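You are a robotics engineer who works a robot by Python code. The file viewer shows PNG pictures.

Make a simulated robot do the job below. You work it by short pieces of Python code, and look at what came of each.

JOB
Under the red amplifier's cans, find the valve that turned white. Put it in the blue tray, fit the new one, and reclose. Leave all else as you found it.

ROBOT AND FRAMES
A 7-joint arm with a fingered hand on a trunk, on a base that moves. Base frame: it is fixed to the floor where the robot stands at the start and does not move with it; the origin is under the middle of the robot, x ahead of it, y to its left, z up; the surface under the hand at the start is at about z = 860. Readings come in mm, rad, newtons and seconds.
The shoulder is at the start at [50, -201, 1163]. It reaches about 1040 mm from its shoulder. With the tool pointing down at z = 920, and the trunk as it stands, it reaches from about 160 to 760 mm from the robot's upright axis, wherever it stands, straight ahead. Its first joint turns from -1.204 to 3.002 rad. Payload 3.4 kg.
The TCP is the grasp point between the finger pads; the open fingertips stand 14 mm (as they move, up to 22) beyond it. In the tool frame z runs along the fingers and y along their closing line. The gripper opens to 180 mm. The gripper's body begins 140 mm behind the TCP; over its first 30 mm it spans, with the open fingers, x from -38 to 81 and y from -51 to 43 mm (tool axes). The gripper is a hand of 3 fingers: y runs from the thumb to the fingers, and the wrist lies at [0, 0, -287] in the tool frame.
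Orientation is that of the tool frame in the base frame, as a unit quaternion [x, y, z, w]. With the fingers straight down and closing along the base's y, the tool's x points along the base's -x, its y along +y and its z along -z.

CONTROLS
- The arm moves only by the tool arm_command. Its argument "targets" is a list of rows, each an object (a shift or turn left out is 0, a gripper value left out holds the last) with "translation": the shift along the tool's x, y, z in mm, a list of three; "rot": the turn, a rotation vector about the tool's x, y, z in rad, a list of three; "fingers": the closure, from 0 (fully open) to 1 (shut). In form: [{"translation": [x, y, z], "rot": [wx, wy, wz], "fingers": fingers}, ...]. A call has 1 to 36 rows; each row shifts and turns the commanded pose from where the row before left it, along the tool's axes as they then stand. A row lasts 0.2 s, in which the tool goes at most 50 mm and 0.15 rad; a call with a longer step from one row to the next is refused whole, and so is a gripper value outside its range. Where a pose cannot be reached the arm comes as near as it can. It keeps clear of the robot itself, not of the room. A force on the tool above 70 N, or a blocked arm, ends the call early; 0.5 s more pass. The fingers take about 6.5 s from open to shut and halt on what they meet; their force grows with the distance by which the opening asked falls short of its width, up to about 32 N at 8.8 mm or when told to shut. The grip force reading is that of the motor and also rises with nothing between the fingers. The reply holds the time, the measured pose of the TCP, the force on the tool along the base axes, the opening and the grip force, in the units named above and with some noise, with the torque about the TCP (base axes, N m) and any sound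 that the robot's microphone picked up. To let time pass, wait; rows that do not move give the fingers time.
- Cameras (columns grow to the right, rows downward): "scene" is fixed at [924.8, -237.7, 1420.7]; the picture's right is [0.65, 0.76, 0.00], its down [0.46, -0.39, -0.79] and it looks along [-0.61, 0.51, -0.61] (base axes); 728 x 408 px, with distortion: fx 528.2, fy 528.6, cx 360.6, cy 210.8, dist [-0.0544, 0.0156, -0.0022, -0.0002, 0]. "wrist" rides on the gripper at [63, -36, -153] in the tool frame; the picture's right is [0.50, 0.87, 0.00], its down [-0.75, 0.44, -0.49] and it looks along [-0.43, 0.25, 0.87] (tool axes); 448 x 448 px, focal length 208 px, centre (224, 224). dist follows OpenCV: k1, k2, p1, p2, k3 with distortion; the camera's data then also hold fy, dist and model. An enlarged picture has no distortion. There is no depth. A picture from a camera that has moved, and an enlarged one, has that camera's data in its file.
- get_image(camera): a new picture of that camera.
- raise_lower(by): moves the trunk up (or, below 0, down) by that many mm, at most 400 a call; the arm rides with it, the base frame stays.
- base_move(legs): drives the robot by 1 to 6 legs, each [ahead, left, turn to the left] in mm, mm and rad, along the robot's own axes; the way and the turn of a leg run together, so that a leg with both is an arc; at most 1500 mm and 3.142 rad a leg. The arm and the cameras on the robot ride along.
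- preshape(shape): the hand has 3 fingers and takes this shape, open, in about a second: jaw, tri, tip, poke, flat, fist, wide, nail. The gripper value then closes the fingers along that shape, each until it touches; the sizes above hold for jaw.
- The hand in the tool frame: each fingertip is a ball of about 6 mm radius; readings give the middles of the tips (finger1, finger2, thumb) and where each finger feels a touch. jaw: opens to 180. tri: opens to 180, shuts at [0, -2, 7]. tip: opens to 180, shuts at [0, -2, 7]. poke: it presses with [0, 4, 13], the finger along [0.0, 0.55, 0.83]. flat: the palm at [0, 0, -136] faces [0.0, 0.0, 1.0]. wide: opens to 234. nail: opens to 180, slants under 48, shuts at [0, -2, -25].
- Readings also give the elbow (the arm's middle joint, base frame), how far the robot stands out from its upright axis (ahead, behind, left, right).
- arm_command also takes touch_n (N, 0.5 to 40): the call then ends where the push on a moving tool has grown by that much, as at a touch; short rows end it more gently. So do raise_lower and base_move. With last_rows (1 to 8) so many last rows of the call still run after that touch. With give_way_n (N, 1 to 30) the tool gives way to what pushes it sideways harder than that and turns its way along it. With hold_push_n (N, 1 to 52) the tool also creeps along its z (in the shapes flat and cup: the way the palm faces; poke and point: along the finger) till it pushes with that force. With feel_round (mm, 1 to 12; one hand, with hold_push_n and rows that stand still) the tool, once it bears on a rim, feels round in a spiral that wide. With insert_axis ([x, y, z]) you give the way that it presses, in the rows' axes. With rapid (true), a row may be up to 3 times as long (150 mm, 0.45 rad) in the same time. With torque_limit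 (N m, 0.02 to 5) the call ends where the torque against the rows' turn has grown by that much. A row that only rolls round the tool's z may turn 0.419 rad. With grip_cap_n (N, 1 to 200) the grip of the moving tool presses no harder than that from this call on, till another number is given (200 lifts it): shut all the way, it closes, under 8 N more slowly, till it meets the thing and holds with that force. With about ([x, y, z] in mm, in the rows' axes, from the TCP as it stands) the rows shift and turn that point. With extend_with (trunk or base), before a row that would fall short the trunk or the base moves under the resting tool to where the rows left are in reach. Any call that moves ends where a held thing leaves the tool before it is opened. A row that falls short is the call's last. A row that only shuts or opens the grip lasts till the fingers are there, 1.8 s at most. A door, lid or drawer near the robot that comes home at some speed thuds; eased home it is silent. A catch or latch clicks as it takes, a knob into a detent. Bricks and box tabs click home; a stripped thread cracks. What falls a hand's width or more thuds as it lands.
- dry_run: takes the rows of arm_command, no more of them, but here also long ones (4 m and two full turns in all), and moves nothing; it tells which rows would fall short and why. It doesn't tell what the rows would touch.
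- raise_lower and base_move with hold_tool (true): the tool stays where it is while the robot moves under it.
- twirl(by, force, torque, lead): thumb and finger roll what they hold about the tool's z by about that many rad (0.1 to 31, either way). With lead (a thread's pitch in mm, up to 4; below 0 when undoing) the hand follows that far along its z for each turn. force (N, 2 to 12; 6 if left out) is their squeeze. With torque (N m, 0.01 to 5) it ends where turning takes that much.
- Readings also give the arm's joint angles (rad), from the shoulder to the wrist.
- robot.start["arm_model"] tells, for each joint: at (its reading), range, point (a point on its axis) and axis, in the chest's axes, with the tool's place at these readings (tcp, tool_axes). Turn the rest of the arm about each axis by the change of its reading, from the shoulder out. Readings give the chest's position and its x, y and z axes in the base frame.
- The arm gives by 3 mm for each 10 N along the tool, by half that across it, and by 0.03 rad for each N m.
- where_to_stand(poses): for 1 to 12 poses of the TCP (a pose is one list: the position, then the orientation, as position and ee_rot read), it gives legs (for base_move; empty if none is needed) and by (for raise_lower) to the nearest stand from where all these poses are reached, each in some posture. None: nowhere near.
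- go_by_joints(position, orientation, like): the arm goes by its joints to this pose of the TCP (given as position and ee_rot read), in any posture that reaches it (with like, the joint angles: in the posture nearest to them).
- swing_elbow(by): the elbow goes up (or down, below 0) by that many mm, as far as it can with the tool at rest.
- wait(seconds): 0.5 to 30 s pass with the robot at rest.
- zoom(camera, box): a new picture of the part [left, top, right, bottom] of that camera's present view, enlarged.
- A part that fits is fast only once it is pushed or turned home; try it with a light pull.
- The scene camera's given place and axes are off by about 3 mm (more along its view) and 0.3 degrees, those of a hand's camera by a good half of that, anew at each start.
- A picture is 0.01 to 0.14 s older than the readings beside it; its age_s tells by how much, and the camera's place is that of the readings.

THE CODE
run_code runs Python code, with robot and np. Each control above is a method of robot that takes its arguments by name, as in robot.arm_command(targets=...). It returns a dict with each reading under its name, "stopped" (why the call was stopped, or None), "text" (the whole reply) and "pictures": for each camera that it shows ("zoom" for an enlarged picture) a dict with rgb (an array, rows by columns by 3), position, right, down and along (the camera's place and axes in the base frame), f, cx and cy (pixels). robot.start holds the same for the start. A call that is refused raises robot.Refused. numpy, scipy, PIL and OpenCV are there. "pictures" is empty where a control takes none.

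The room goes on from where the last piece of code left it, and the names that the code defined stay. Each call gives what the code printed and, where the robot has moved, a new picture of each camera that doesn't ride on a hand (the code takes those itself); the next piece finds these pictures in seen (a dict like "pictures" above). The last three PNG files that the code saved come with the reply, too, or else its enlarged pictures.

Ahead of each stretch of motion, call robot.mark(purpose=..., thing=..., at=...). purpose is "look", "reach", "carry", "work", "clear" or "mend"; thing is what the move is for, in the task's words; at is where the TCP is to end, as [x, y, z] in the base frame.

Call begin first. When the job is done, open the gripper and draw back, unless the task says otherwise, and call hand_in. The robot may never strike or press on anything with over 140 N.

Request:
begin()

```text
The code runs in /workdir/runs/start0.
time_s: 0.0
position: [519.5, -73.9, 1049.5]
ee_rot: [0.0, 1.0, 0.001, 0.0]
contact_force: [0.6, -0.6, 0.3]
torque: [-0.01, 0.0, 0.01]
finger_gap: 179.9
grip_force: 0.0
shape: jaw
fingertips: [[83.1, 48.0, 6.8], [-83.0, 47.8, 7.5], [0.1, -95.7, 7.5]]
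joint angles: [1.705, 0.541, -1.134, 1.653, -1.517, 2.018, 2.698]
elbow: [395.2, -372.1, 1188.1]
trunk travel left (down, up): [-271.0, 272.0]
robot x, y, heading: [0.9, -0.8, -0.002]
stands out: [633.0, 255.0, 235.0, 461.0]
chest position: [48.2, -4.7, 1165.6]
chest axes: [[0.9932, 0.0004, -0.1165], [0.0, 1.0, 0.0034], [0.1165, -0.0034, 0.9932]]
at 0 s; pictures: scene
```

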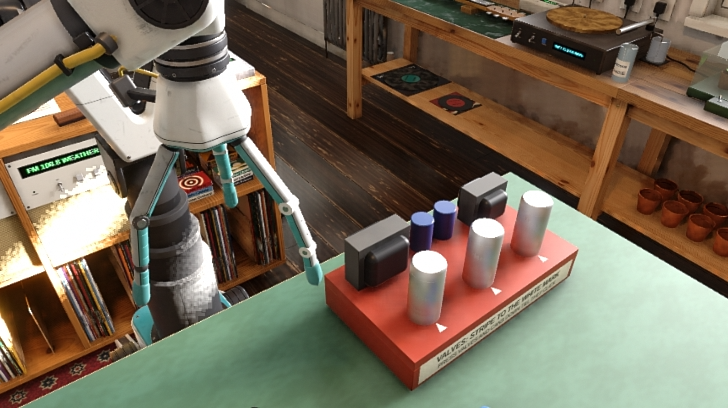

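```python
from PIL import Image
import json
print({k:v for k,v in robot.start.items() if k not in('pictures','text')})
def save(p,name,scale=1):
    im=Image.fromarray(np.asarray(p['rgb']).astype('uint8'))
    if scale!=1: im=im.resize((int(im.width*scale),int(im.height*scale)),Image.LANCZOS)
    im.save(name)
w=robot.get_image(camera='wrist'); pw=w['pictures']['wrist']; save(pw,'w.png',2)
print({k:v for k,v in pw.items() if k!='rgb'})
s=robot.get_image(camera='scene'); ps=s['pictures']['scene']; save(ps,'s.png',2)
print({k:v for k,v in ps.items() if k!='rgb'})
z=robot.zoom(camera='scene',box=[310,160,600,400]); pz=z['pictures']['zoom']; save(pz,'z.png')
print({k:v for k,v in pz.items() if k!='rgb'},pz['rgb'].shape)
```

```text
{'stopped': None, 'time_s': 0.0, 'position': [519.5, -73.9, 1049.5], 'ee_rot': [0.0, 1.0, 0.001, 0.0], 'contact_force': [0.6, -0.6, 0.3], 'torque': [-0.01, 0.0, 0.01], 'finger_gap': 179.9, 'grip_force': 0.0, 'shape': 'jaw', 'fingertips': [[83.1, 48.0, 6.8], [-83.0, 47.8, 7.5], [0.1, -95.7, 7.5]], 'joint angles': [1.705, 0.541, -1.134, 1.653, -1.517, 2.018, 2.698], 'elbow': [395.2, -372.1, 1188.1], 'trunk travel left (down, up)': [-271.0, 272.0], 'robot x, y, heading': [0.9, -0.8, -0.002], 'stands out': [633.0, 255.0, 235.0, 461.0], 'chest position': [48.2, -4.7, 1165.6], 'chest axes': [[0.9932, 0.0004, -0.1165], [0.0, 1.0, 0.0034], [0.1165, -0.0034, 0.9932]], 'arm_model': {'at': [1.70519, 0.54053, -1.13377, 1.65248, -1.51704, 2.0176, 2.69793], 'range': [[-1.15192, 2.96706], [-0.40143, 2.56563], [-2.56563, 2.56563], [0.03491, 2.51327], [-2.86234, 2.86234], [-2.00713, 2.00713], [-3.00197, 3.00197]], 'point': [[1.3, -122.1, -2.8], [1.3, -197.0, -2.6], [99.1, -256.4, 12.5], [340.2, -370.0, 63.2], [405.6, -291.5, 122.5], [425.3, -65.5, 228.7], [432.6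, -65.9, 174.2]], 'axis': [[-0.0004, -1.0, 0.0034], [0.15, -0.0034, -0.9887], [0.8475, -0.5145, 0.1304], [-0.3514, -0.3598, 0.8643], [0.3274, 0.8177, 0.4735], [-0.8947, 0.4294, -0.1228], [0.1325, -0.0075, -0.9912]], 'slides': [False, False, False, False, False, False, False], 'tcp': [463.3, -67.6, -56.0], 'tool_axes': [[-0.9912, 0.0001, -0.1325], [0.0011, 1.0, -0.0074], [0.1325, -0.0075, -0.9912]]}}
{'position': array([ 457.7, -109.8, 1202.7]), 'right': array([-4.995e-01,  8.663e-01, -5.000e-04]), 'down': array([0.7542, 0.4352, 0.4918]), 'along': array([ 0.4263,  0.2453, -0.8708]), 'f': 207.5, 'cx': 224.0, 'cy': 224.0, 'age_s': 0.101}
{'position': array([ 924.8, -237.7, 1420.7]), 'right': array([0.6453, 0.764 , 0.    ]), 'down': array([ 0.4646, -0.3924, -0.7938]), 'along': array([-0.6064,  0.5122, -0.6082]), 'f': 528.2, 'cx': 360.6, 'cy': 210.8, 'fy': 528.6, 'dist': array([-0.0544,  0.0156, -0.0022, -0.0002,  0.    ]), 'model': 'radial', 'age_s': 0.103}
{'position': array([ 924.8, -237.7, 1420.7]), 'right': array([0.6453, 0.764 , 0.    ]), 'down': array([ 0.4646, -0.3924, -0.7938]), 'along': array([-0.6064,  0.5122, -0.6082]), 'f': 884.2, 'cx': 202.4, 'cy': 85.4, 'age_s': 0.103} (409, 728, 3)
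at 0 s; pictures: w.png, s.png, z.png
```

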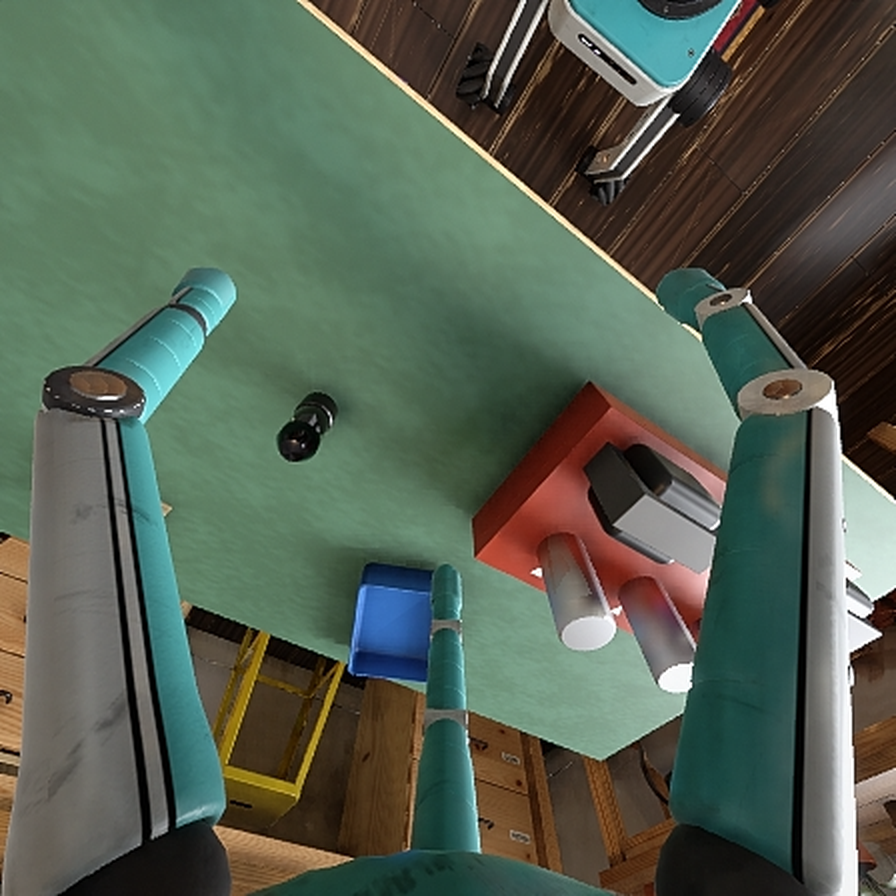

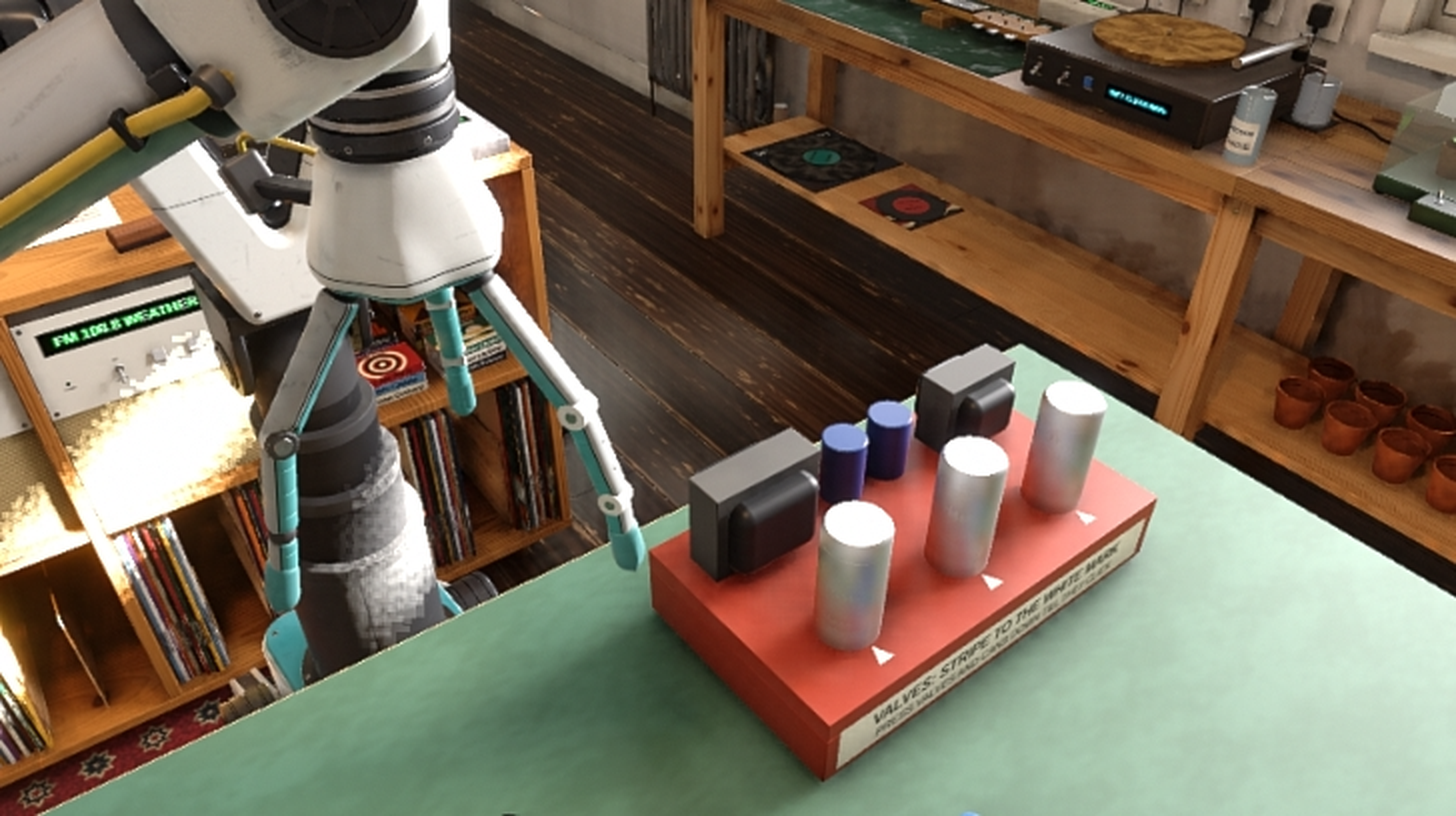

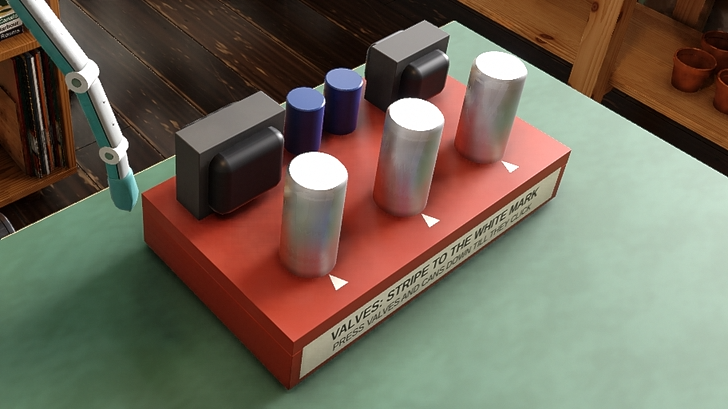

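```python
def zoom(cam,box,name=None):
    p=robot.zoom(camera=cam,box=box)['pictures']['zoom']
    if name: save(p,name)
    return p
z1=zoom('scene',[410,250,590,395],'z1.png')
z2=zoom('wrist',[115,175,195,255],'z2.png')
z3=zoom('wrist',[160,180,370,390],'z3.png')
for p in (z1,z2,z3): print({k:v for k,v in p.items() if k!='rgb'},p['rgb'].shape)
```

```text
{'position': array([ 924.8, -237.7, 1420.7]), 'right': array([0.6453, 0.764 , 0.    ]), 'down': array([ 0.4646, -0.3924, -0.7938]), 'along': array([-0.6064,  0.5122, -0.6082]), 'f': 1453.7, 'cx': -25.6, 'cy': -108.0, 'age_s': 0.103} (409, 728, 3)
{'position': array([ 457.7, -109.8, 1202.7]), 'right': array([-4.995e-01,  8.663e-01, -5.000e-04]), 'down': array([0.7542, 0.4352, 0.4918]), 'along': array([ 0.4263,  0.2453, -0.8708]), 'f': 1161.8, 'cx': 610.4, 'cy': 274.4, 'age_s': 0.101} (448, 448, 3)
{'position': array([ 457.7, -109.8, 1202.7]), 'right': array([-4.995e-01,  8.663e-01, -5.000e-04]), 'down': array([0.7542, 0.4352, 0.4918]), 'along': array([ 0.4263,  0.2453, -0.8708]), 'f': 442.6, 'cx': 136.5, 'cy': 93.9, 'age_s': 0.101} (448, 448, 3)
at 0 s; pictures: z1.png, z2.png, z3.png
```

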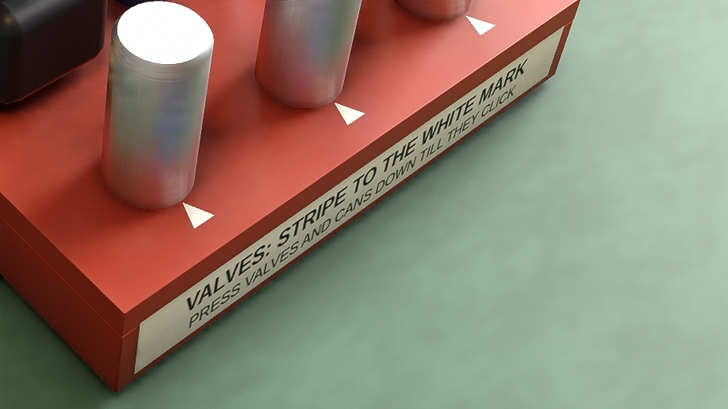

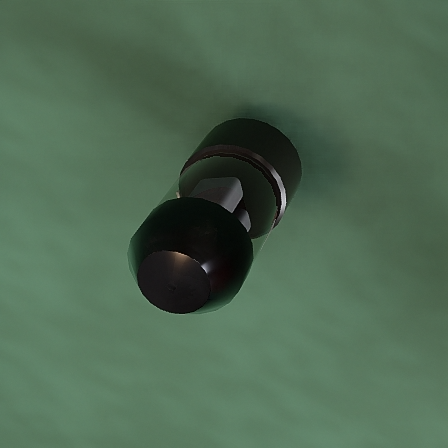

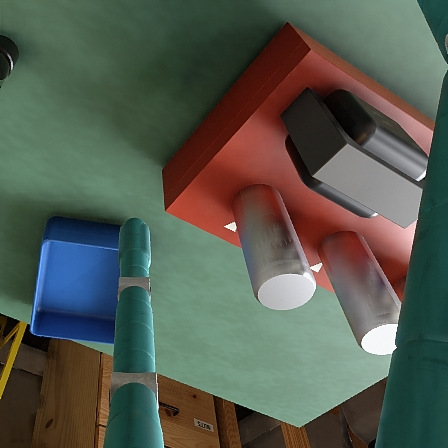

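```python
import cv2
from scipy.spatial.transform import Rotation as Rot
def ray(p,u,v):
    if 'dist' in p and p.get('dist') is not None:
        K=np.array([[p['f'],0,p['cx']],[0,p.get('fy',p['f']),p['cy']],[0,0,1]])
        x,y=cv2.undistortPoints(np.array([[[u,v]]],float),K,np.array(p['dist']))[0,0]
    else:
        x=(u-p['cx'])/p['f']; y=(v-p['cy'])/p['f']
    d=x*np.array(p['right'])+y*np.array(p['down'])+np.array(p['along'])
    return np.array(p['position'],float),d/np.linalg.norm(d)
def onz(p,u,v,z):
    o,d=ray(p,u,v); return o+d*(z-o[2])/d[2]
def tri(*obs):
    A=np.zeros((3,3));b=np.zeros(3);rs=[ray(*o) for o in obs]
    for o,d in rs:
        M=np.eye(3)-np.outer(d,d);A+=M;b+=M@o
    X=np.linalg.solve(A,b)
    return X,[round(float(np.linalg.norm(np.cross(X-o,d))),2) for o,d in rs]
def proj(p,X):
    X=np.atleast_2d(np.array(X,float))-np.array(p['position'])
    z=X@np.array(p['along']);x=X@np.array(p['right'])/z;y=X@np.array(p['down'])/z
    if 'dist' in p and p.get('dist') is not None:
        k1,k2,p1,p2,k3=p['dist'];r2=x*x+y*y;rad=1+k1*r2+k2*r2*r2+k3*r2**3
        x,y=x*rad+2*p1*x*y+p2*(r2+2*x*x),y*rad+p1*(r2+2*y*y)+2*p2*x*y
    return np.stack([p['cx']+p['f']*x,p['cy']+p.get('fy',p['f'])*y],1)
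np.set_printoptions(precision=2,suppress=True,linewidth=150)
za=zoom('scene',[390,240,470,340],'z1.png')
zb=zoom('scene',[445,205,525,305],'z2.png')
zc=zoom('scene',[495,175,575,275],'z3.png')
for p in (za,zb,zc): print(p['f'],p['cx'],p['cy'])
print('can1 top',tri((pz,318,170),(z3,287,292)))
print('can2 top',tri((pz,415,114),(z3,384,338)))
print('corner top',tri((pz,293,343),(z3,165,210)))
print('corner bot',tri((pz,289,389),(z3,162,169)))
print('corner2 top',tri((pz,142,194),(z3,311,51)))
print('corner2 bot',tri((pz,145,243),(z3,289,22)))
```

```text
2139.5 81.2 -118.3
2141.4 -143.4 23.3
2139.5 -348.0 145.3
can1 top (array([ 635.88,  110.15, 1007.22]), [0.47, 0.47])
can2 top (array([ 641.03,  206.58, 1007.7 ]), [0.6, 0.6])
corner top (array([683.01,  47.44, 919.89]), [0.93, 0.93])
corner bot (array([682.78,  47.95, 865.26]), [0.37, 0.37])
corner2 top (array([505.25,  54.67, 922.5 ]), [1.42, 1.42])
corner2 bot (array([504.38,  56.2 , 864.22]), [2.16, 2.16])
at 0 s; pictures: z1.png, z2.png, z3.png
```

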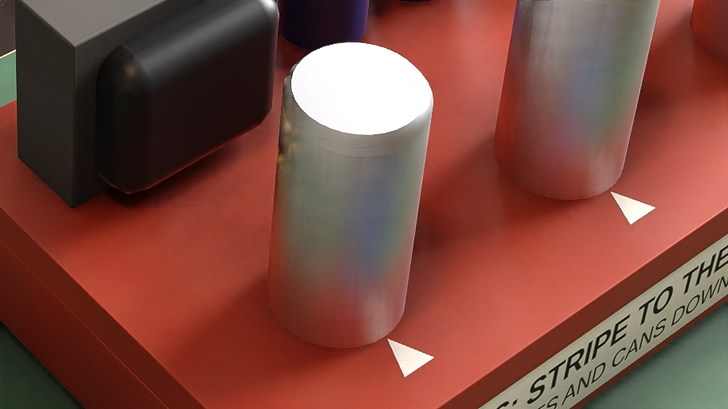

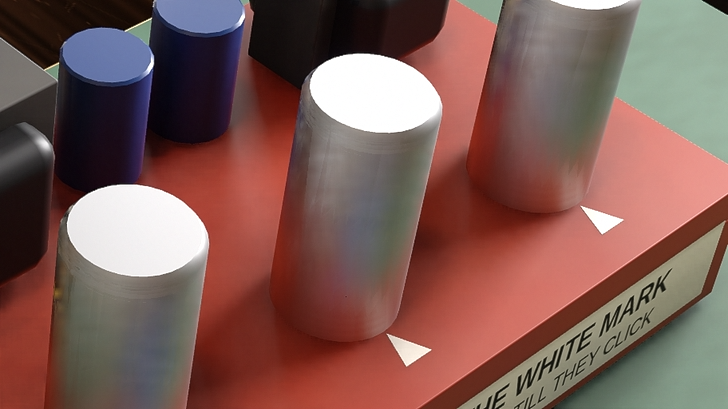

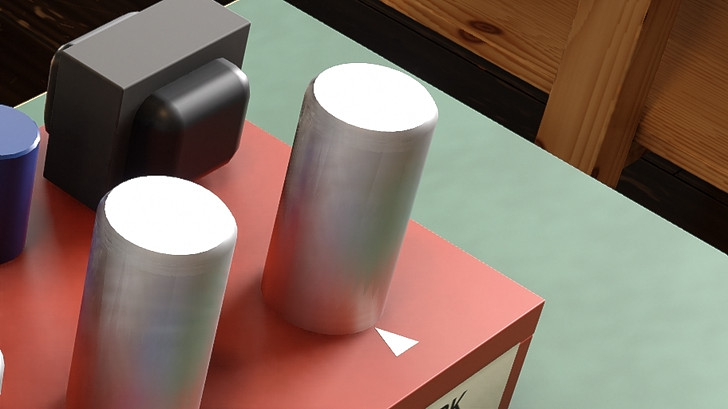

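```python
for p,(u,v) in ((za,(361,88)),(zb,(375,93)),(zc,(374,97))):
    print('top',onz(p,u,v,1007.3))
for p,pts in ((za,[(388,339),(434,358),(405,377)]),(zb,[(387,334),(432,350),(406,367)]),(zc,[(375,327),(419,342),(397,356)])):
    print('mark',[onz(p,u,v,920) for u,v in pts])
# widths
for p,a,b,z in ((za,(282,100),(433,108),1002),(zb,(302,100),(442,112),1002)):
    A=onz(p,*a,z);B=onz(p,*b,z);print(A,B,np.linalg.norm(A-B))
print('bottom edge',onz(za,335,347,920),onz(za,269,295,920),onz(za,405,305,920))
print('chassis far corner',onz(zc,544,301,920))
print('valve base',onz(z2,247,165,864),onz(z2,247,118,864),onz(z2,302,170,864))
for z in (930,940,950,960): print('valve top',z,onz(z2,173,282,z))
print('tray',[onz(z3,u,v,895) for u,v in ((43,237),(30,335),(112,341),(120,245))],onz(z3,50,217,864))
print('transformer top',tri((pz,176,130),(z3,308,87)),tri((pz,199,154),(z3,281,115)))
print('table corner',onz(pw,303,379,864),onz(pw,150,0,864),onz(pw,0,266,864),onz(pw,440,245,864),onz(ps,509,173,864))
z4=zoom('wrist',[40,215,130,305],'z1.png')
z5=zoom('wrist',[135,192,175,232],'z2.png')
z6=zoom('scene',[200,330,520,408],'z3.png')
```

```text
top [ 636.69  109.01 1007.3 ]
top [ 641.14  208.52 1007.3 ]
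top [ 645.27  307.79 1007.3 ]
mark [array([657.95, 108.53, 920.  ]), array([671.83, 113.67, 920.  ]), array([671.16, 101.79, 920.  ])]
mark [array([662.36, 208.41, 920.  ]), array([676.19, 213.79, 920.  ]), array([675.49, 201.48, 920.  ])]
mark [array([666.25, 308.53, 920.  ]), array([680.51, 313.6 , 920.  ]), array([679.73, 301.82, 920.  ])]
[ 621.99   92.71 1002.  ] [ 651.89  123.02 1002.  ] 42.5777568609648
[ 625.2   194.43 1002.  ] [ 656.53  222.62 1002.  ] 42.14626415198558
bottom edge [649.83  94.13 920.  ] [622.35  93.32 920.  ] [652.08 122.29 920.  ]
chassis far corner [696.58 365.4  920.  ]
valve base [ 646.64 -134.42  864.  ] [ 631.6  -140.26  864.  ] [ 639.52 -118.6   864.  ]
valve top 930 [ 652.4  -134.32  930.  ]
valve top 940 [ 645.26 -133.42  940.  ]
valve top 950 [ 638.12 -132.52  950.  ]
valve top 960 [ 630.98 -131.63  960.  ]
tray [array([793.06, -22.03, 895.  ]), array([946.39,  30.03, 895.  ]), array([909.29, 117.45, 895.  ]), array([765.19,  48.49, 895.  ])] [796.29 -18.87 864.  ]
transformer top (array([518.8 ,  62.31, 974.13]), [19.06, 19.06]) (array([545.06,  63.98, 967.63]), [18.1, 18.1])
table corner [995.39 495.62 864.  ] [ 407.01 -238.72  864.  ] [ 949.1  -374.27  864.  ] [450.55 381.27 864.  ] [462.76 525.55 864.  ]
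at 0 s; pictures: z1.png, z2.png, z3.png
```

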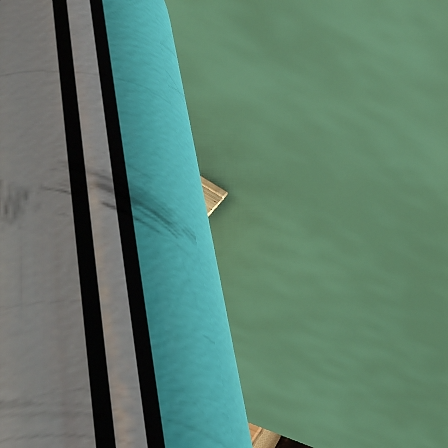

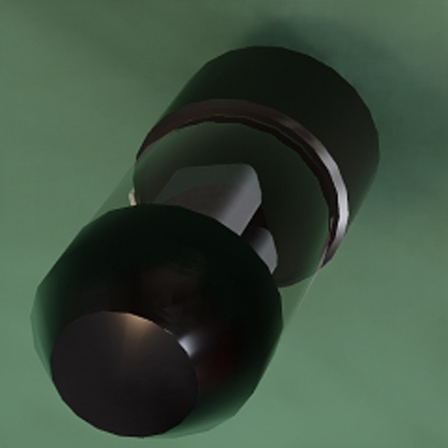

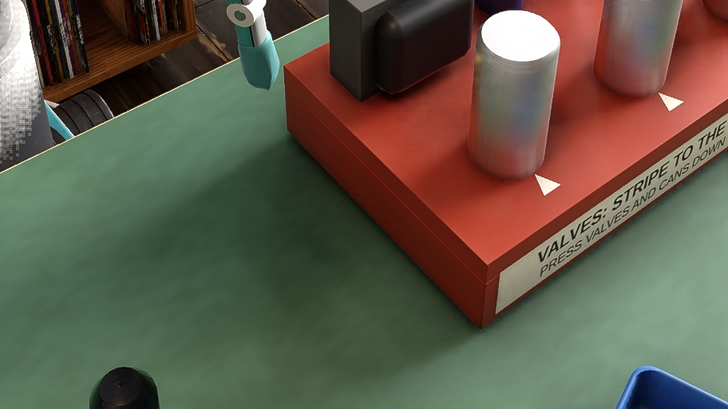

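```python
print('valve top',tri((z6,123,380),(z5,125,373)))
print('tray corner',tri((z6,643,368),(z3,122,238)))
print('wheels',onz(pw,235,39,40),onz(pw,302,92,40),'body front',onz(pw,277,15,250),onz(pw,322,52,250))
q=[0,1,0,0]
poses=[[637,109,985]+q,[637,109,1090]+q,[641,208,1090]+q,[645,308,1090]+q,[645,308,960]+q,[640,-133,920]+q,[640,-133,1060]+q,[840,40,920]+q,[840,40,1020]+q]
r=robot.where_to_stand(poses=poses);print(r['text'])
z7=zoom('scene',[224,380,284,408],'z1.png');print(z7['f'],z7['cx'],z7['cy'])
z8=zoom('wrist',[165,270,245,350],'z2.png')
z9=zoom('scene',[100,120,340,320],'z3.png')
```

```text
valve top (array([ 637.77, -132.48,  950.  ]), [0.26, 0.26])
tray corner (array([763.71,  61.19, 894.53]), [13.87, 13.87])
wheels [ 215.62 -195.75   40.  ] [220.76 179.04  40.  ] body front [136.29 -90.12 250.  ] [133.77 109.02 250.  ]
legs: [[150.0, 225.0, 0.0]]
by: -100.0
6293.5 1648.0 -2002.0
at 0 s; pictures: scene, z1.png, z2.png, z3.png
```

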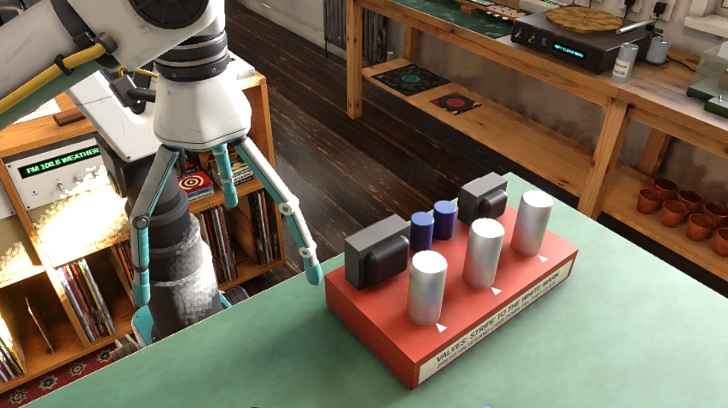

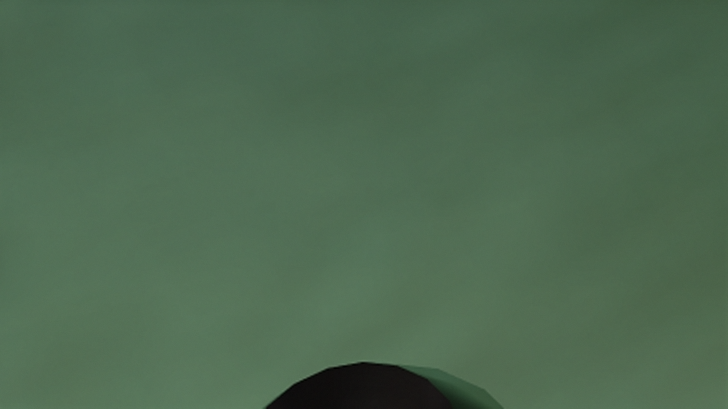

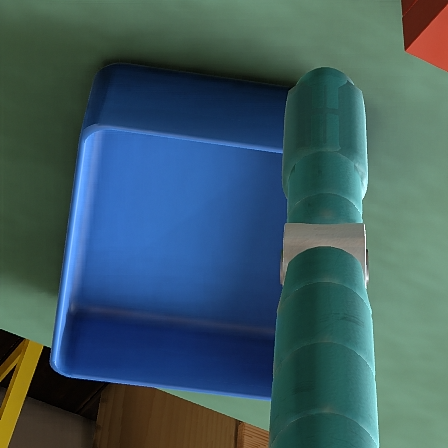

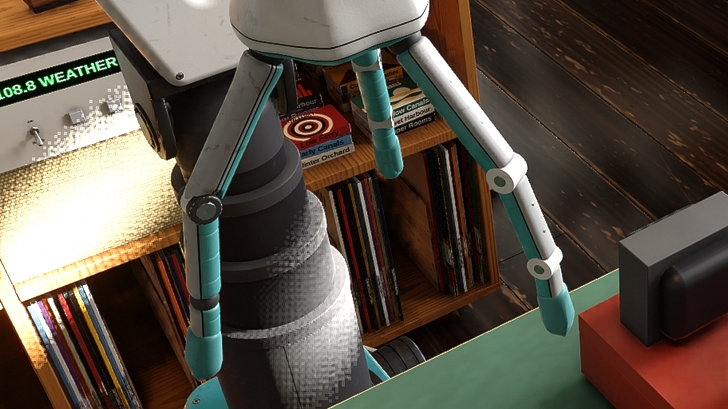

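```python
from scipy.spatial.transform import Slerp
R0=Rot.from_quat([0,1,0,0])
def Ryaw(deg): return Rot.from_euler('z',deg,degrees=True)*R0
def rows_from(p,R,poses):
    rows=[]
    for P,Q,f in poses:
        row={'translation':[float(x) for x in R.inv().apply(np.array(P,float)-p)],'rot':[float(x) for x in (R.inv()*Q).as_rotvec()]}
        if f is not None: row['fingers']=float(f)
        rows.append(row);p=np.array(P,float);R=Q
    return rows
p0=np.array(robot.start['position']);Rs=Rot.from_quat(robot.start['ee_rot'])
for sh in ([118,183,0],[118,183,60]):
    sh=np.array(sh)
    pts=[[637,109,985],[637,109,1090],[641,208,1090],[641,208,975],[645,308,1090],[645,308,975],[645,308,1090],[835,45,1050],[835,45,920],[640,-133,1020],[640,-133,920]]
    r=robot.dry_run(targets=rows_from(p0,Rs,[(np.array(P)-sh,R0,None) for P in pts]));print(sh,r['text'])
am=robot.start['arm_model']
def fk(q):
    T=np.eye(4)
    for i in range(7):
        Rm=Rot.from_rotvec(np.array(am['axis'][i])/np.linalg.norm(am['axis'][i])*(q[i]-am['at'][i])).as_matrix();P=np.array(am['point'][i])
        M=np.eye(4);M[:3,:3]=Rm;M[:3,3]=P-Rm@P;T=T@M
    return T[:3,:3]@np.array(am['tcp'])+T[:3,3],T[:3,:3]@np.array(am['tool_axes']).T
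from scipy.optimize import least_squares
Cp=np.array(robot.start['chest position']);Ca=np.array(robot.start['chest axes']).T
rng=np.array(am['range'])
def ik(P,Q,Cp,Ca,q0):
    Pc=Ca.T@(np.array(P)-Cp);Qc=Ca.T@Q.as_matrix()
    def res(q):
        p,Rm=fk(q);return np.r_[(p-Pc)/100,Rot.from_matrix(Rm@Qc.T).as_rotvec()*3,0.01*(q-q0)]
    s=least_squares(res,np.clip(q0,rng[:,0]+1e-3,rng[:,1]-1e-3),bounds=(rng[:,0],rng[:,1]))
    return s.x,np.linalg.norm(s.fun[:6])
for sh in ([118,183,0],[118,183,60]):
    q0=np.array(am['at'])
    for P in pts:
        q0,e=ik(P,R0,Cp+np.array(sh),Ca,q0);print(P,q0,round(e,3))
```

```text
[118 183   0] every row is in reach
fingertips at the last pose, as now bent (base frame): [[438.0, -269.0, 913.0], [604.0, -269.0, 914.0], [520.0, -413.0, 914.0]]
[118 183  60] every row is in reach
fingertips at the last pose, as now bent (base frame): [[438.0, -269.0, 853.0], [604.0, -269.0, 854.0], [521.0, -413.0, 854.0]]
[637, 109, 985] [ 1.6   0.57 -1.18  1.66 -1.6   1.92  2.64] 0.0
[637, 109, 1090] [ 1.82  0.53 -1.21  1.53 -1.45  2.01  2.63] 0.0
[641, 208, 1090] [ 1.84  0.3  -1.24  1.39 -1.47  1.97  2.71] 0.0
[641, 208, 975] [ 1.68  0.35 -1.32  1.52 -1.58  1.83  2.74] 0.0
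[645, 308, 1090] [ 1.87  0.05 -1.27  1.17 -1.5   1.94  2.73] 0.0
[645, 308, 975] [ 1.71  0.1  -1.35  1.31 -1.59  1.8   2.77] 0.0
[645, 308, 1090] [ 1.87  0.05 -1.27  1.17 -1.5   1.93  2.73] 0.0
[835, 45, 1050] [ 1.85  0.34 -1.38  0.72 -1.65  1.87  1.96] 0.0
[835, 45, 920] [ 1.67  0.41 -1.4   0.87 -1.68  1.7   2.03] 0.0
[640, -133, 1020] [ 1.75  1.07 -1.3   1.63 -1.51  1.91  2.14] 0.0
[640, -133, 920] [ 1.6   1.12 -1.37  1.7  -1.58  1.72  2.14] 0.0
[637, 109, 985] [ 1.52  0.59 -1.23  1.69 -1.67  1.84  2.64] 0.0
[637, 109, 1090] [ 1.67  0.55 -1.16  1.61 -1.55  1.98  2.64] 0.0
[641, 208, 1090] [ 1.7   0.31 -1.2   1.47 -1.58  1.95  2.73] 0.0
[641, 208, 975] [ 1.54  0.36 -1.29  1.56 -1.7   1.81  2.74] 0.0
[645, 308, 1090] [ 1.73  0.07 -1.23  1.25 -1.62  1.92  2.76] 0.0
[645, 308, 975] [ 1.57  0.11 -1.32  1.34 -1.72  1.78  2.77] 0.0
[645, 308, 1090] [ 1.74  0.07 -1.23  1.25 -1.62  1.92  2.76] 0.0
[835, 45, 1050] [ 1.73  0.37 -1.3   0.82 -1.73  1.82  2.  ] 0.0
[835, 45, 920] [ 1.55  0.41 -1.33  0.88 -1.78  1.65  2.02] 0.0
[640, -133, 1020] [ 1.59  1.1  -1.24  1.68 -1.58  1.83  2.14] 0.0
[640, -133, 920] [ 1.44  1.12 -1.3   1.7  -1.66  1.64  2.14] 0.0
at 0 s; pictures: scene
```

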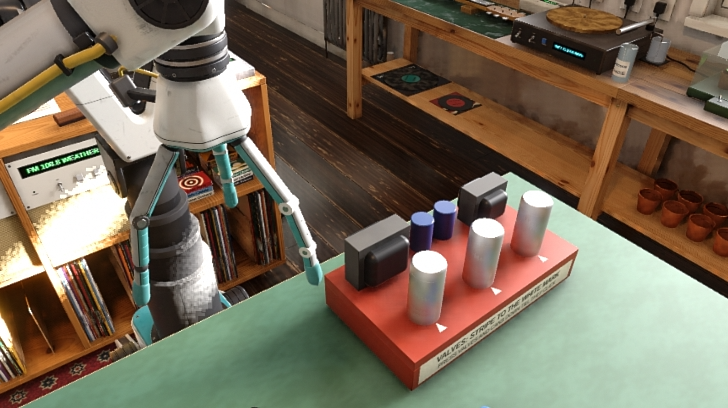

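```python
B=onz(za,74,208,920);print('transformer corner',B,[ (z,proj(za,[B[0],B[1],z])[0]) for z in (970,980,990)])
robot.mark(purpose='reach',thing='first can',at=[637,109,985])
r=robot.base_move(legs=[[117,183,0]]);print(r['text']);last=r
w1=robot.get_image(camera='wrist')['pictures']['wrist'];save(w1,'w.png',2)
```

```text
transformer corner [555.61  71.11 920.  ] [(970, array([73.69, 93.85])), (980, array([73.62, 69.71])), (990, array([73.55, 45.11]))]
time_s: 2.3
position: [637.1, 107.7, 1048.8]
ee_rot: [0.002, 1.0, -0.001, -0.001]
contact_force: [-0.2, 0.1, 0.1]
torque: [-0.02, 0.03, 0.04]
finger_gap: 179.9
grip_force: 0.0
shape: jaw
fingertips: [[83.1, 48.0, 6.8], [-83.0, 47.8, 7.5], [0.1, -95.7, 7.5]]
joint angles: [1.698, 0.552, -1.134, 1.635, -1.522, 2.014, 2.669]
elbow: [511.6, -192.4, 1185.4]
trunk travel left (down, up): [-271.0, 272.0]
robot x, y, heading: [116.5, 184.7, -0.003]
stands out: [632.0, 291.0, 263.0, 457.0]
chest position: [160.1, 187.5, 1165.3]
chest axes: [[0.9939, -0.0032, -0.1104], [0.0028, 1.0, -0.0037], [0.1104, 0.0034, 0.9939]]
at 2 s; pictures: scene, w.png
```

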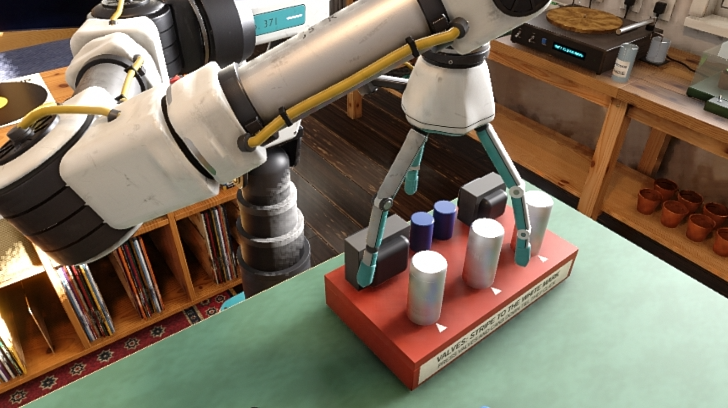

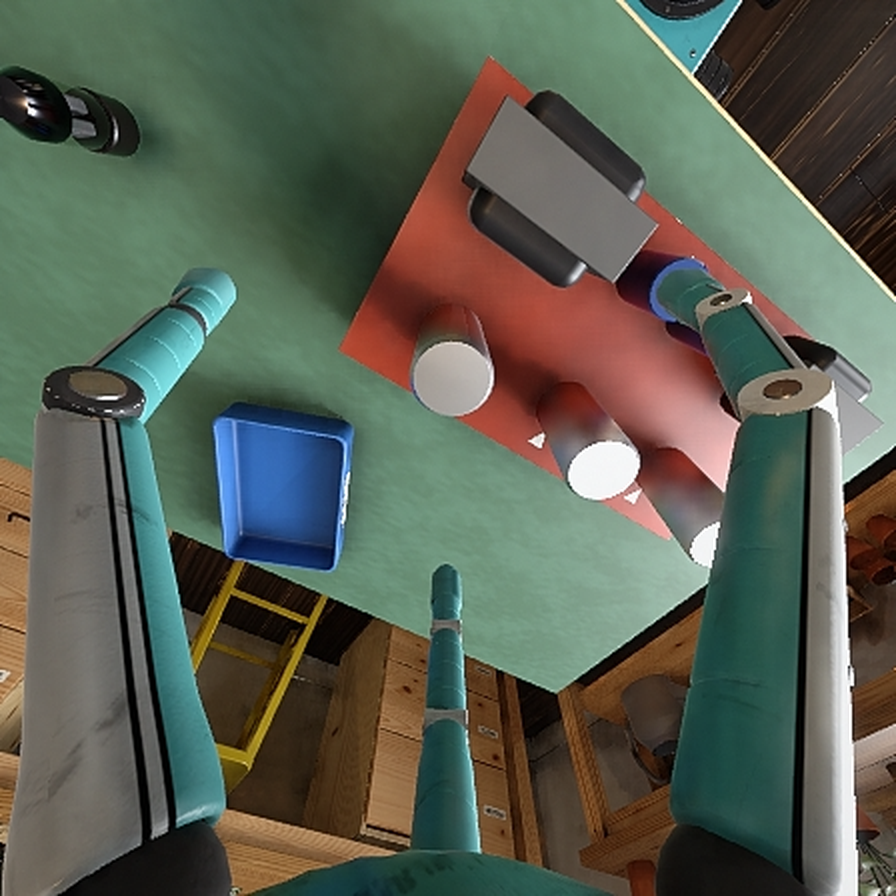

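```python
a1=zoom('wrist',[195,140,335,280],'z1.png')
a2=zoom('wrist',[0,15,80,95],'z2.png')
a3=zoom('wrist',[90,190,195,295],'z3.png')
for p in (a1,a2,a3): print(p['position'],p['f'],p['cx'],p['cy'])
print(tri((w1,226.5,189),(za,361,88),(z3,287,292)))
print(tri((w1,301.5,235),(zb,375,93),(z3,384,338)))
```

```text
[ 576.6   73.3 1201.4] 663.9 92.8 268.8
[ 576.6   73.3 1201.4] 1161.8 1254.4 1170.4
[ 576.6   73.3 1201.4] 885.2 571.7 145.1
(array([ 636.16,  110.  , 1007.08]), [0.24, 0.62, 0.75])
(array([ 641.41,  208.17, 1007.01]), [0.54, 0.51, 1.01])
at 2 s; pictures: z1.png, z2.png, z3.png
```

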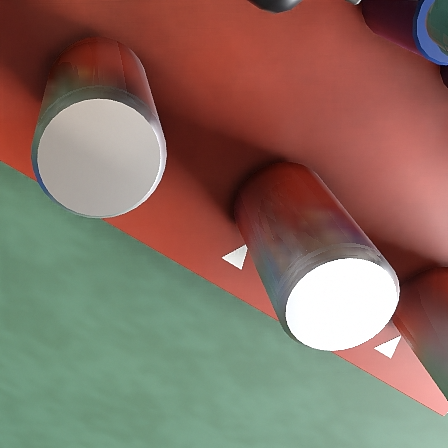

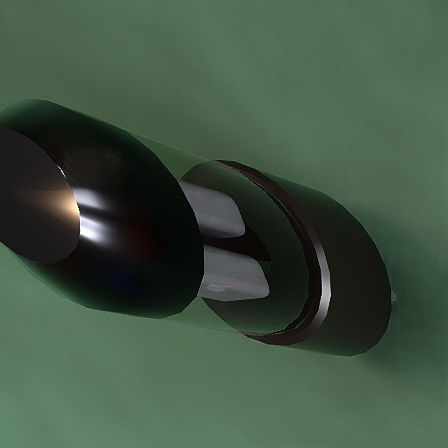

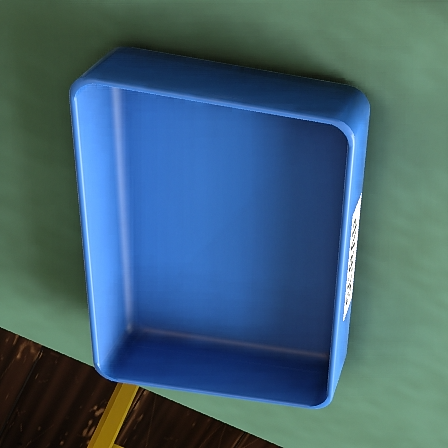

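```python
def brief(r):
    keys=['time_s','position','ee_rot','contact_force','torque','finger_gap','grip_force','fingertips','stopped']
    skip=set(keys)|{'text','pictures','shape','elbow','trunk travel left (down, up)','robot x, y, heading','stands out','chest position','chest axes'}
    print({k:r.get(k) for k in keys},{k:v for k,v in r.items() if k not in skip})
def cur(): return np.array(last['position'],float),Rot.from_quat(last['ee_rot'])
def send(poses,start=None,**kw):
    global last
    p,R=start if start is not None else cur()
    r=robot.arm_command(targets=rows_from(p,R,poses),**kw);last=r;brief(r);return r
def sm(t): return t*t*(3-2*t)
def line(p,R,P,Q,n,f=None,ease=sm):
    sl=Slerp([0,1],Rot.concatenate([R,Q]));P=np.array(P,float)
    return [(p+(P-p)*ease(i/n),sl(min(1,ease(i/n))),f) for i in range(1,n+1)]
def fg(gap): return 1-gap/180
C=[np.array([636.3,109.6]),np.array([641.0,208.6]),np.array([645.3,308.0])]
p,R=cur()
r=send(line(p,R,[*C[0],988],R0,21,fg(62),ease=lambda t:sm(t**1.3)))
print(r['text'])
b1=zoom('wrist',[144,110,304,270],'z1.png')
b2=zoom('scene',[370,200,490,340],'z2.png')
```

```text
{'time_s': 9.8, 'position': [634.5, 111.4, 987.1], 'ee_rot': [0.002, 1.0, -0.001, -0.001], 'contact_force': [-0.2, -0.6, 0.8], 'torque': [0.03, -0.01, 0.0], 'finger_gap': 62.1, 'grip_force': 0.1, 'fingertips': [[32.1, 18.7, 7.2], [-31.8, 19.0, 7.6], [-0.3, -36.4, 7.1]], 'stopped': None} {'joint angles': [1.84, 0.632, -1.503, 1.707, -1.417, 1.712, 2.662], "joints allow a turn about the tool's z of": [0.349, -5.585]}
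time_s: 9.8
position: [634.5, 111.4, 987.1]
ee_rot: [0.002, 1.0, -0.001, -0.001]
contact_force: [-0.2, -0.6, 0.8]
torque: [0.03, -0.01, 0.0]
finger_gap: 62.1
grip_force: 0.1
shape: jaw
fingertips: [[32.1, 18.7, 7.2], [-31.8, 19.0, 7.6], [-0.3, -36.4, 7.1]]
joint angles: [1.84, 0.632, -1.503, 1.707, -1.417, 1.712, 2.662]
elbow: [491.3, -219.4, 1222.3]
joints allow a turn about the tool's z of: [0.349, -5.585]
trunk travel left (down, up): [-271.0, 272.0]
robot x, y, heading: [116.7, 184.3, -0.003]
stands out: [626.0, 292.0, 263.0, 470.0]
chest position: [160.4, 187.6, 1166.6]
chest axes: [[0.9941, -0.0031, -0.1086], [0.0028, 1.0, -0.0034], [0.1086, 0.0031, 0.9941]]
at 10 s; pictures: scene, z1.png, z2.png
```

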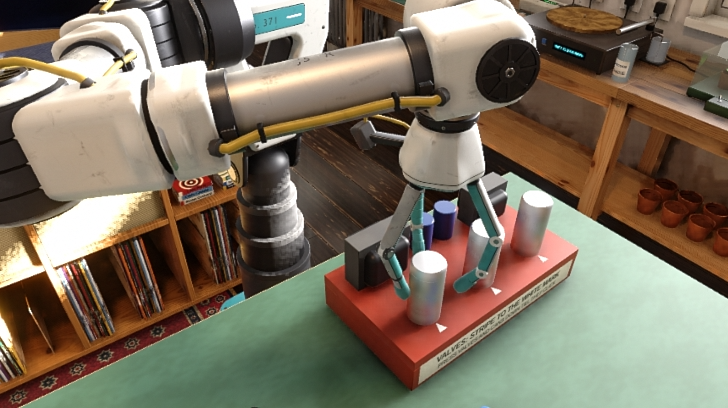

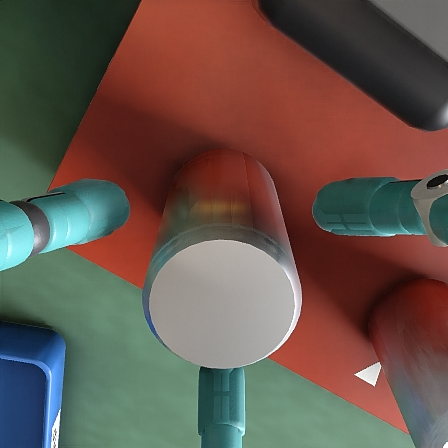

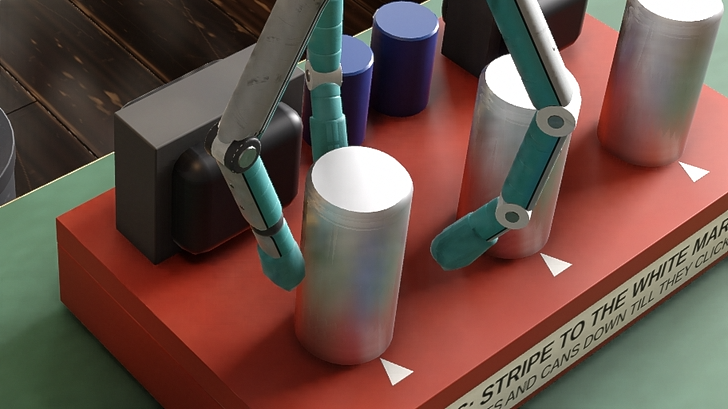

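```python
def circ(P):
    P=np.array(P)[:,:2];A=np.c_[2*P,np.ones(len(P))];s=np.linalg.lstsq(A,(P**2).sum(1),rcond=None)[0]
    return s[:2],np.sqrt(s[2]+s[0]**2+s[1]**2)
print(circ([onz(b1,u,v,1007.1) for u,v in ((149,302),(221,239),(294,303),(221,368))]))
p,R=cur()
tips=p+R.apply(np.array(last['fingertips']))
print(tips,proj(b1,tips),proj(b2,tips))
print(robot.dry_run(targets=[{'translation':[0,0,0]}])['text'])
```

```text
(array([636.32, 109.8 ]), np.float64(18.934164644549146))
[[602.46 130.21 979.93]
 [666.36 130.26 979.4 ]
 [634.64  74.98 980.07]] [[342.93 203.16]
 [230.49 364.15]
 [118.93 204.71]] [[332.86 162.  ]
 [446.54 245.25]
 [292.17 264.87]]
every row is in reach
fingertips at the last pose, as now bent (base frame): [[603.0, 129.0, 981.0], [667.0, 129.0, 981.0], [635.0, 73.0, 981.0]]
at 10 s; pictures: scene
```

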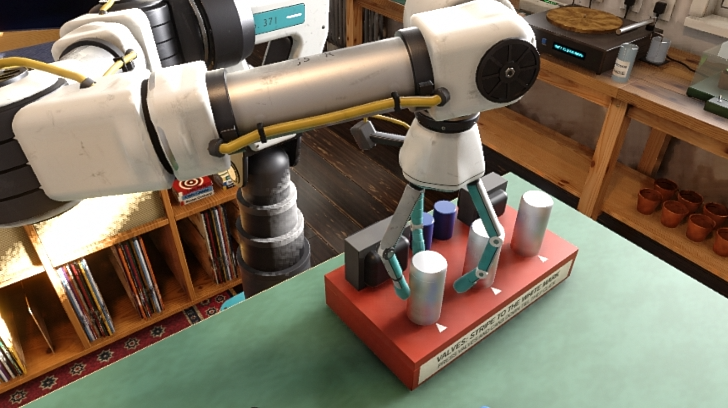

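```python
p,R=cur()
P=np.array([636.3,109.7,p[2]])
r=send(line(p,R,P,R,2,fg(50))+[(P,R,1.0)],grip_cap_n=25)
print(r['text'])
b1=zoom('wrist',[144,110,304,270],'z1.png')
```

```text
{'time_s': 11.7, 'position': [637.3, 107.6, 987.2], 'ee_rot': [0.002, 1.0, -0.001, -0.001], 'contact_force': [-1.0, 0.9, 0.6], 'torque': [0.01, 0.0, 0.0], 'finger_gap': 39.4, 'grip_force': 20.1, 'fingertips': [[24.5, 13.9, 7.3], [-20.8, 11.6, 7.3], [-0.2, -21.0, 5.5]], 'stopped': None} {'touch': [[21.6, 13.1, 7.2], [-16.3, 10.6, 7.4], [0.8, -17.6, 6.1]], 'joint angles': [1.84, 0.635, -1.503, 1.702, -1.419, 1.712, 2.653], "joints allow a turn about the tool's z of": [0.349, -5.585], 'heard': 'pop'}
time_s: 11.7
position: [637.3, 107.6, 987.2]
ee_rot: [0.002, 1.0, -0.001, -0.001]
contact_force: [-1.0, 0.9, 0.6]
torque: [0.01, 0.0, 0.0]
finger_gap: 39.4
grip_force: 20.1
shape: jaw
fingertips: [[24.5, 13.9, 7.3], [-20.8, 11.6, 7.3], [-0.2, -21.0, 5.5]]
touch: [[21.6, 13.1, 7.2], [-16.3, 10.6, 7.4], [0.8, -17.6, 6.1]]
joint angles: [1.84, 0.635, -1.503, 1.702, -1.419, 1.712, 2.653]
elbow: [490.3, -223.5, 1222.3]
joints allow a turn about the tool's z of: [0.349, -5.585]
trunk travel left (down, up): [-271.0, 272.0]
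robot x, y, heading: [116.7, 184.3, -0.003]
stands out: [628.0, 292.0, 263.0, 471.0]
chest position: [160.4, 187.6, 1166.6]
chest axes: [[0.9941, -0.0031, -0.1086], [0.0028, 1.0, -0.0035], [0.1086, 0.0031, 0.9941]]
heard: pop
at 12 s; pictures: scene, z1.png
```

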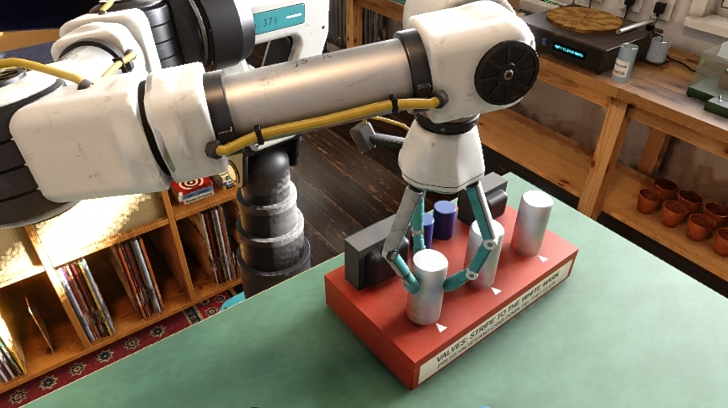

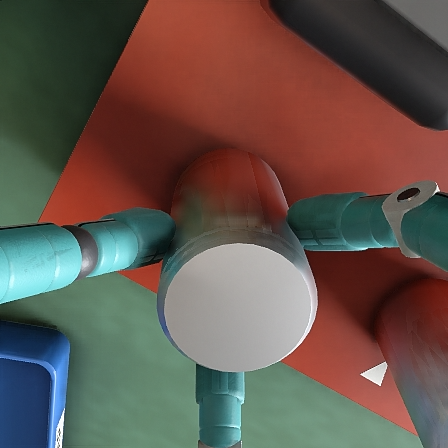

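```python
b2=zoom('scene',[390,240,470,340],'z2.png')
print(circ([onz(b1,u,v,1008) for u,v in ((164,305),(238,243),(312,308),(238,372))]))
def cmd_est():
    # commanded TCP, from the rounded fingertip places that a dry run reports (moves nothing)
    p,R=cur();ft=np.array(last['fingertips']);E=[]
    for k in range(5):
        d=np.ones(3)*(k-2)*0.2
        r=robot.dry_run(targets=[{'translation':[float(x) for x in d]}])
        key=[k for k in r if k.startswith('fingertips at')][0]
        E.append((np.array(r[key])-R.apply(ft)-R.apply(d)))
    return np.mean(E,0)
print(cmd_est())
```

```text
(array([636.5 , 111.33]), np.float64(18.95609270343625))
[[637.66 108.42 988.08]
 [637.37 108.1  988.16]
 [637.09 108.61 988.26]]
at 12 s; pictures: scene, z2.png
```

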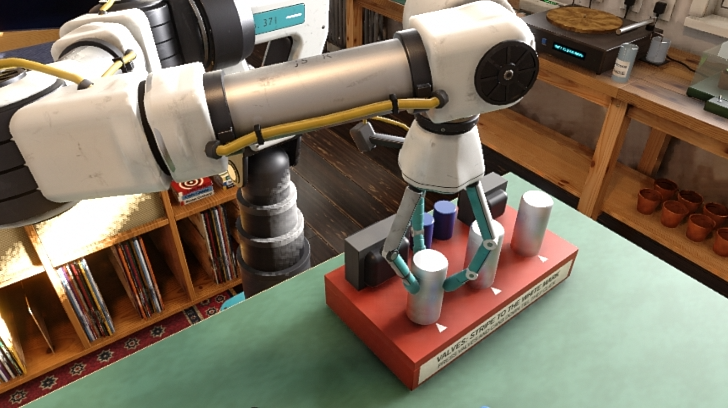

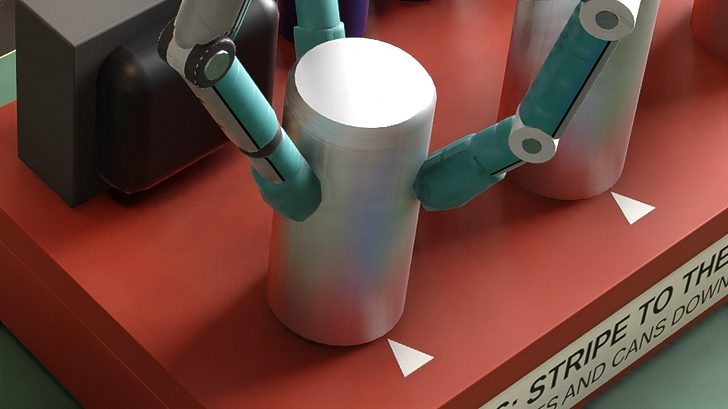

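```python
G1=cur()[0].copy()
robot.mark(purpose='work',thing='first can',at=[637,108,1060])
p,R=cur()
r=send(line(p,R,p+[0,0,72],R,12),touch_n=20)
b1=zoom('wrist',[144,110,304,270],'z1.png')
b2=zoom('scene',[380,200,480,340],'z2.png')
```

```text
{'time_s': 15.4, 'position': [636.5, 108.9, 1060.4], 'ee_rot': [0.002, 1.0, -0.001, -0.001], 'contact_force': [-0.2, 0.2, 0.3], 'torque': [0.0, 0.0, 0.03], 'finger_gap': 39.5, 'grip_force': 25.1, 'fingertips': [[23.7, 15.1, 6.6], [-19.5, 13.4, 7.5], [0.9, -19.8, 5.6]], 'stopped': None} {'touch': [[21.2, 13.7, 7.3], [-17.4, 11.9, 7.1], [1.1, -17.2, 5.1]], 'joint angles': [1.997, 0.611, -1.529, 1.63, -1.295, 1.773, 2.625], "joints allow a turn about the tool's z of": [0.349, -5.585]}
at 15 s; pictures: scene, z1.png, z2.png
```

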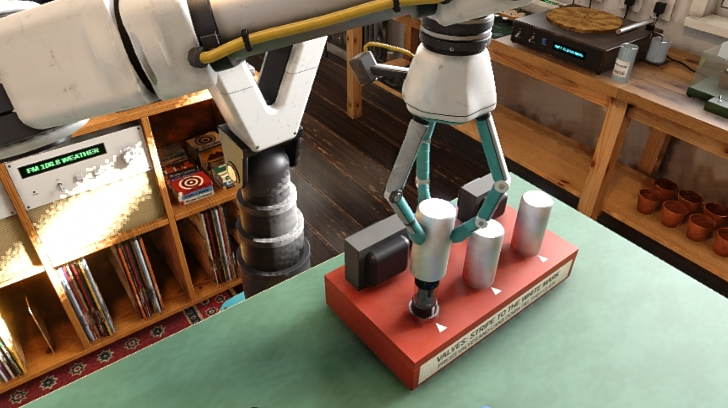

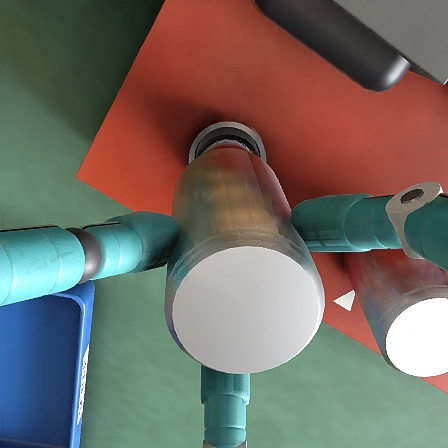

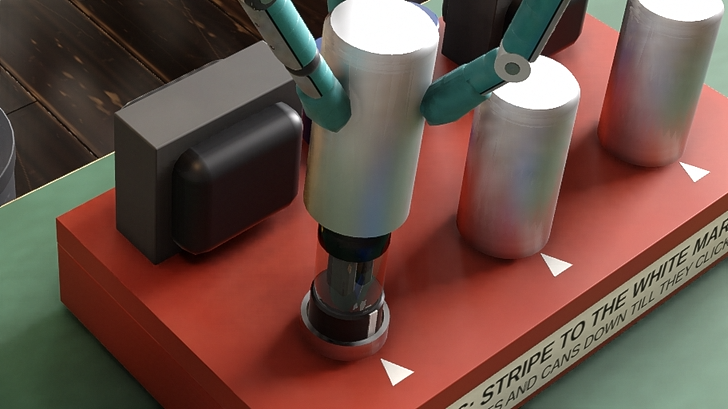

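```python
c1=zoom('scene',[395,265,465,335],'z1.png')
c2=zoom('scene',[390,190,470,295],'z2.png')
c3=zoom('wrist',[190,140,265,215],'z3.png')
```

```text
at 15 s; pictures: z1.png, z2.png, z3.png
```

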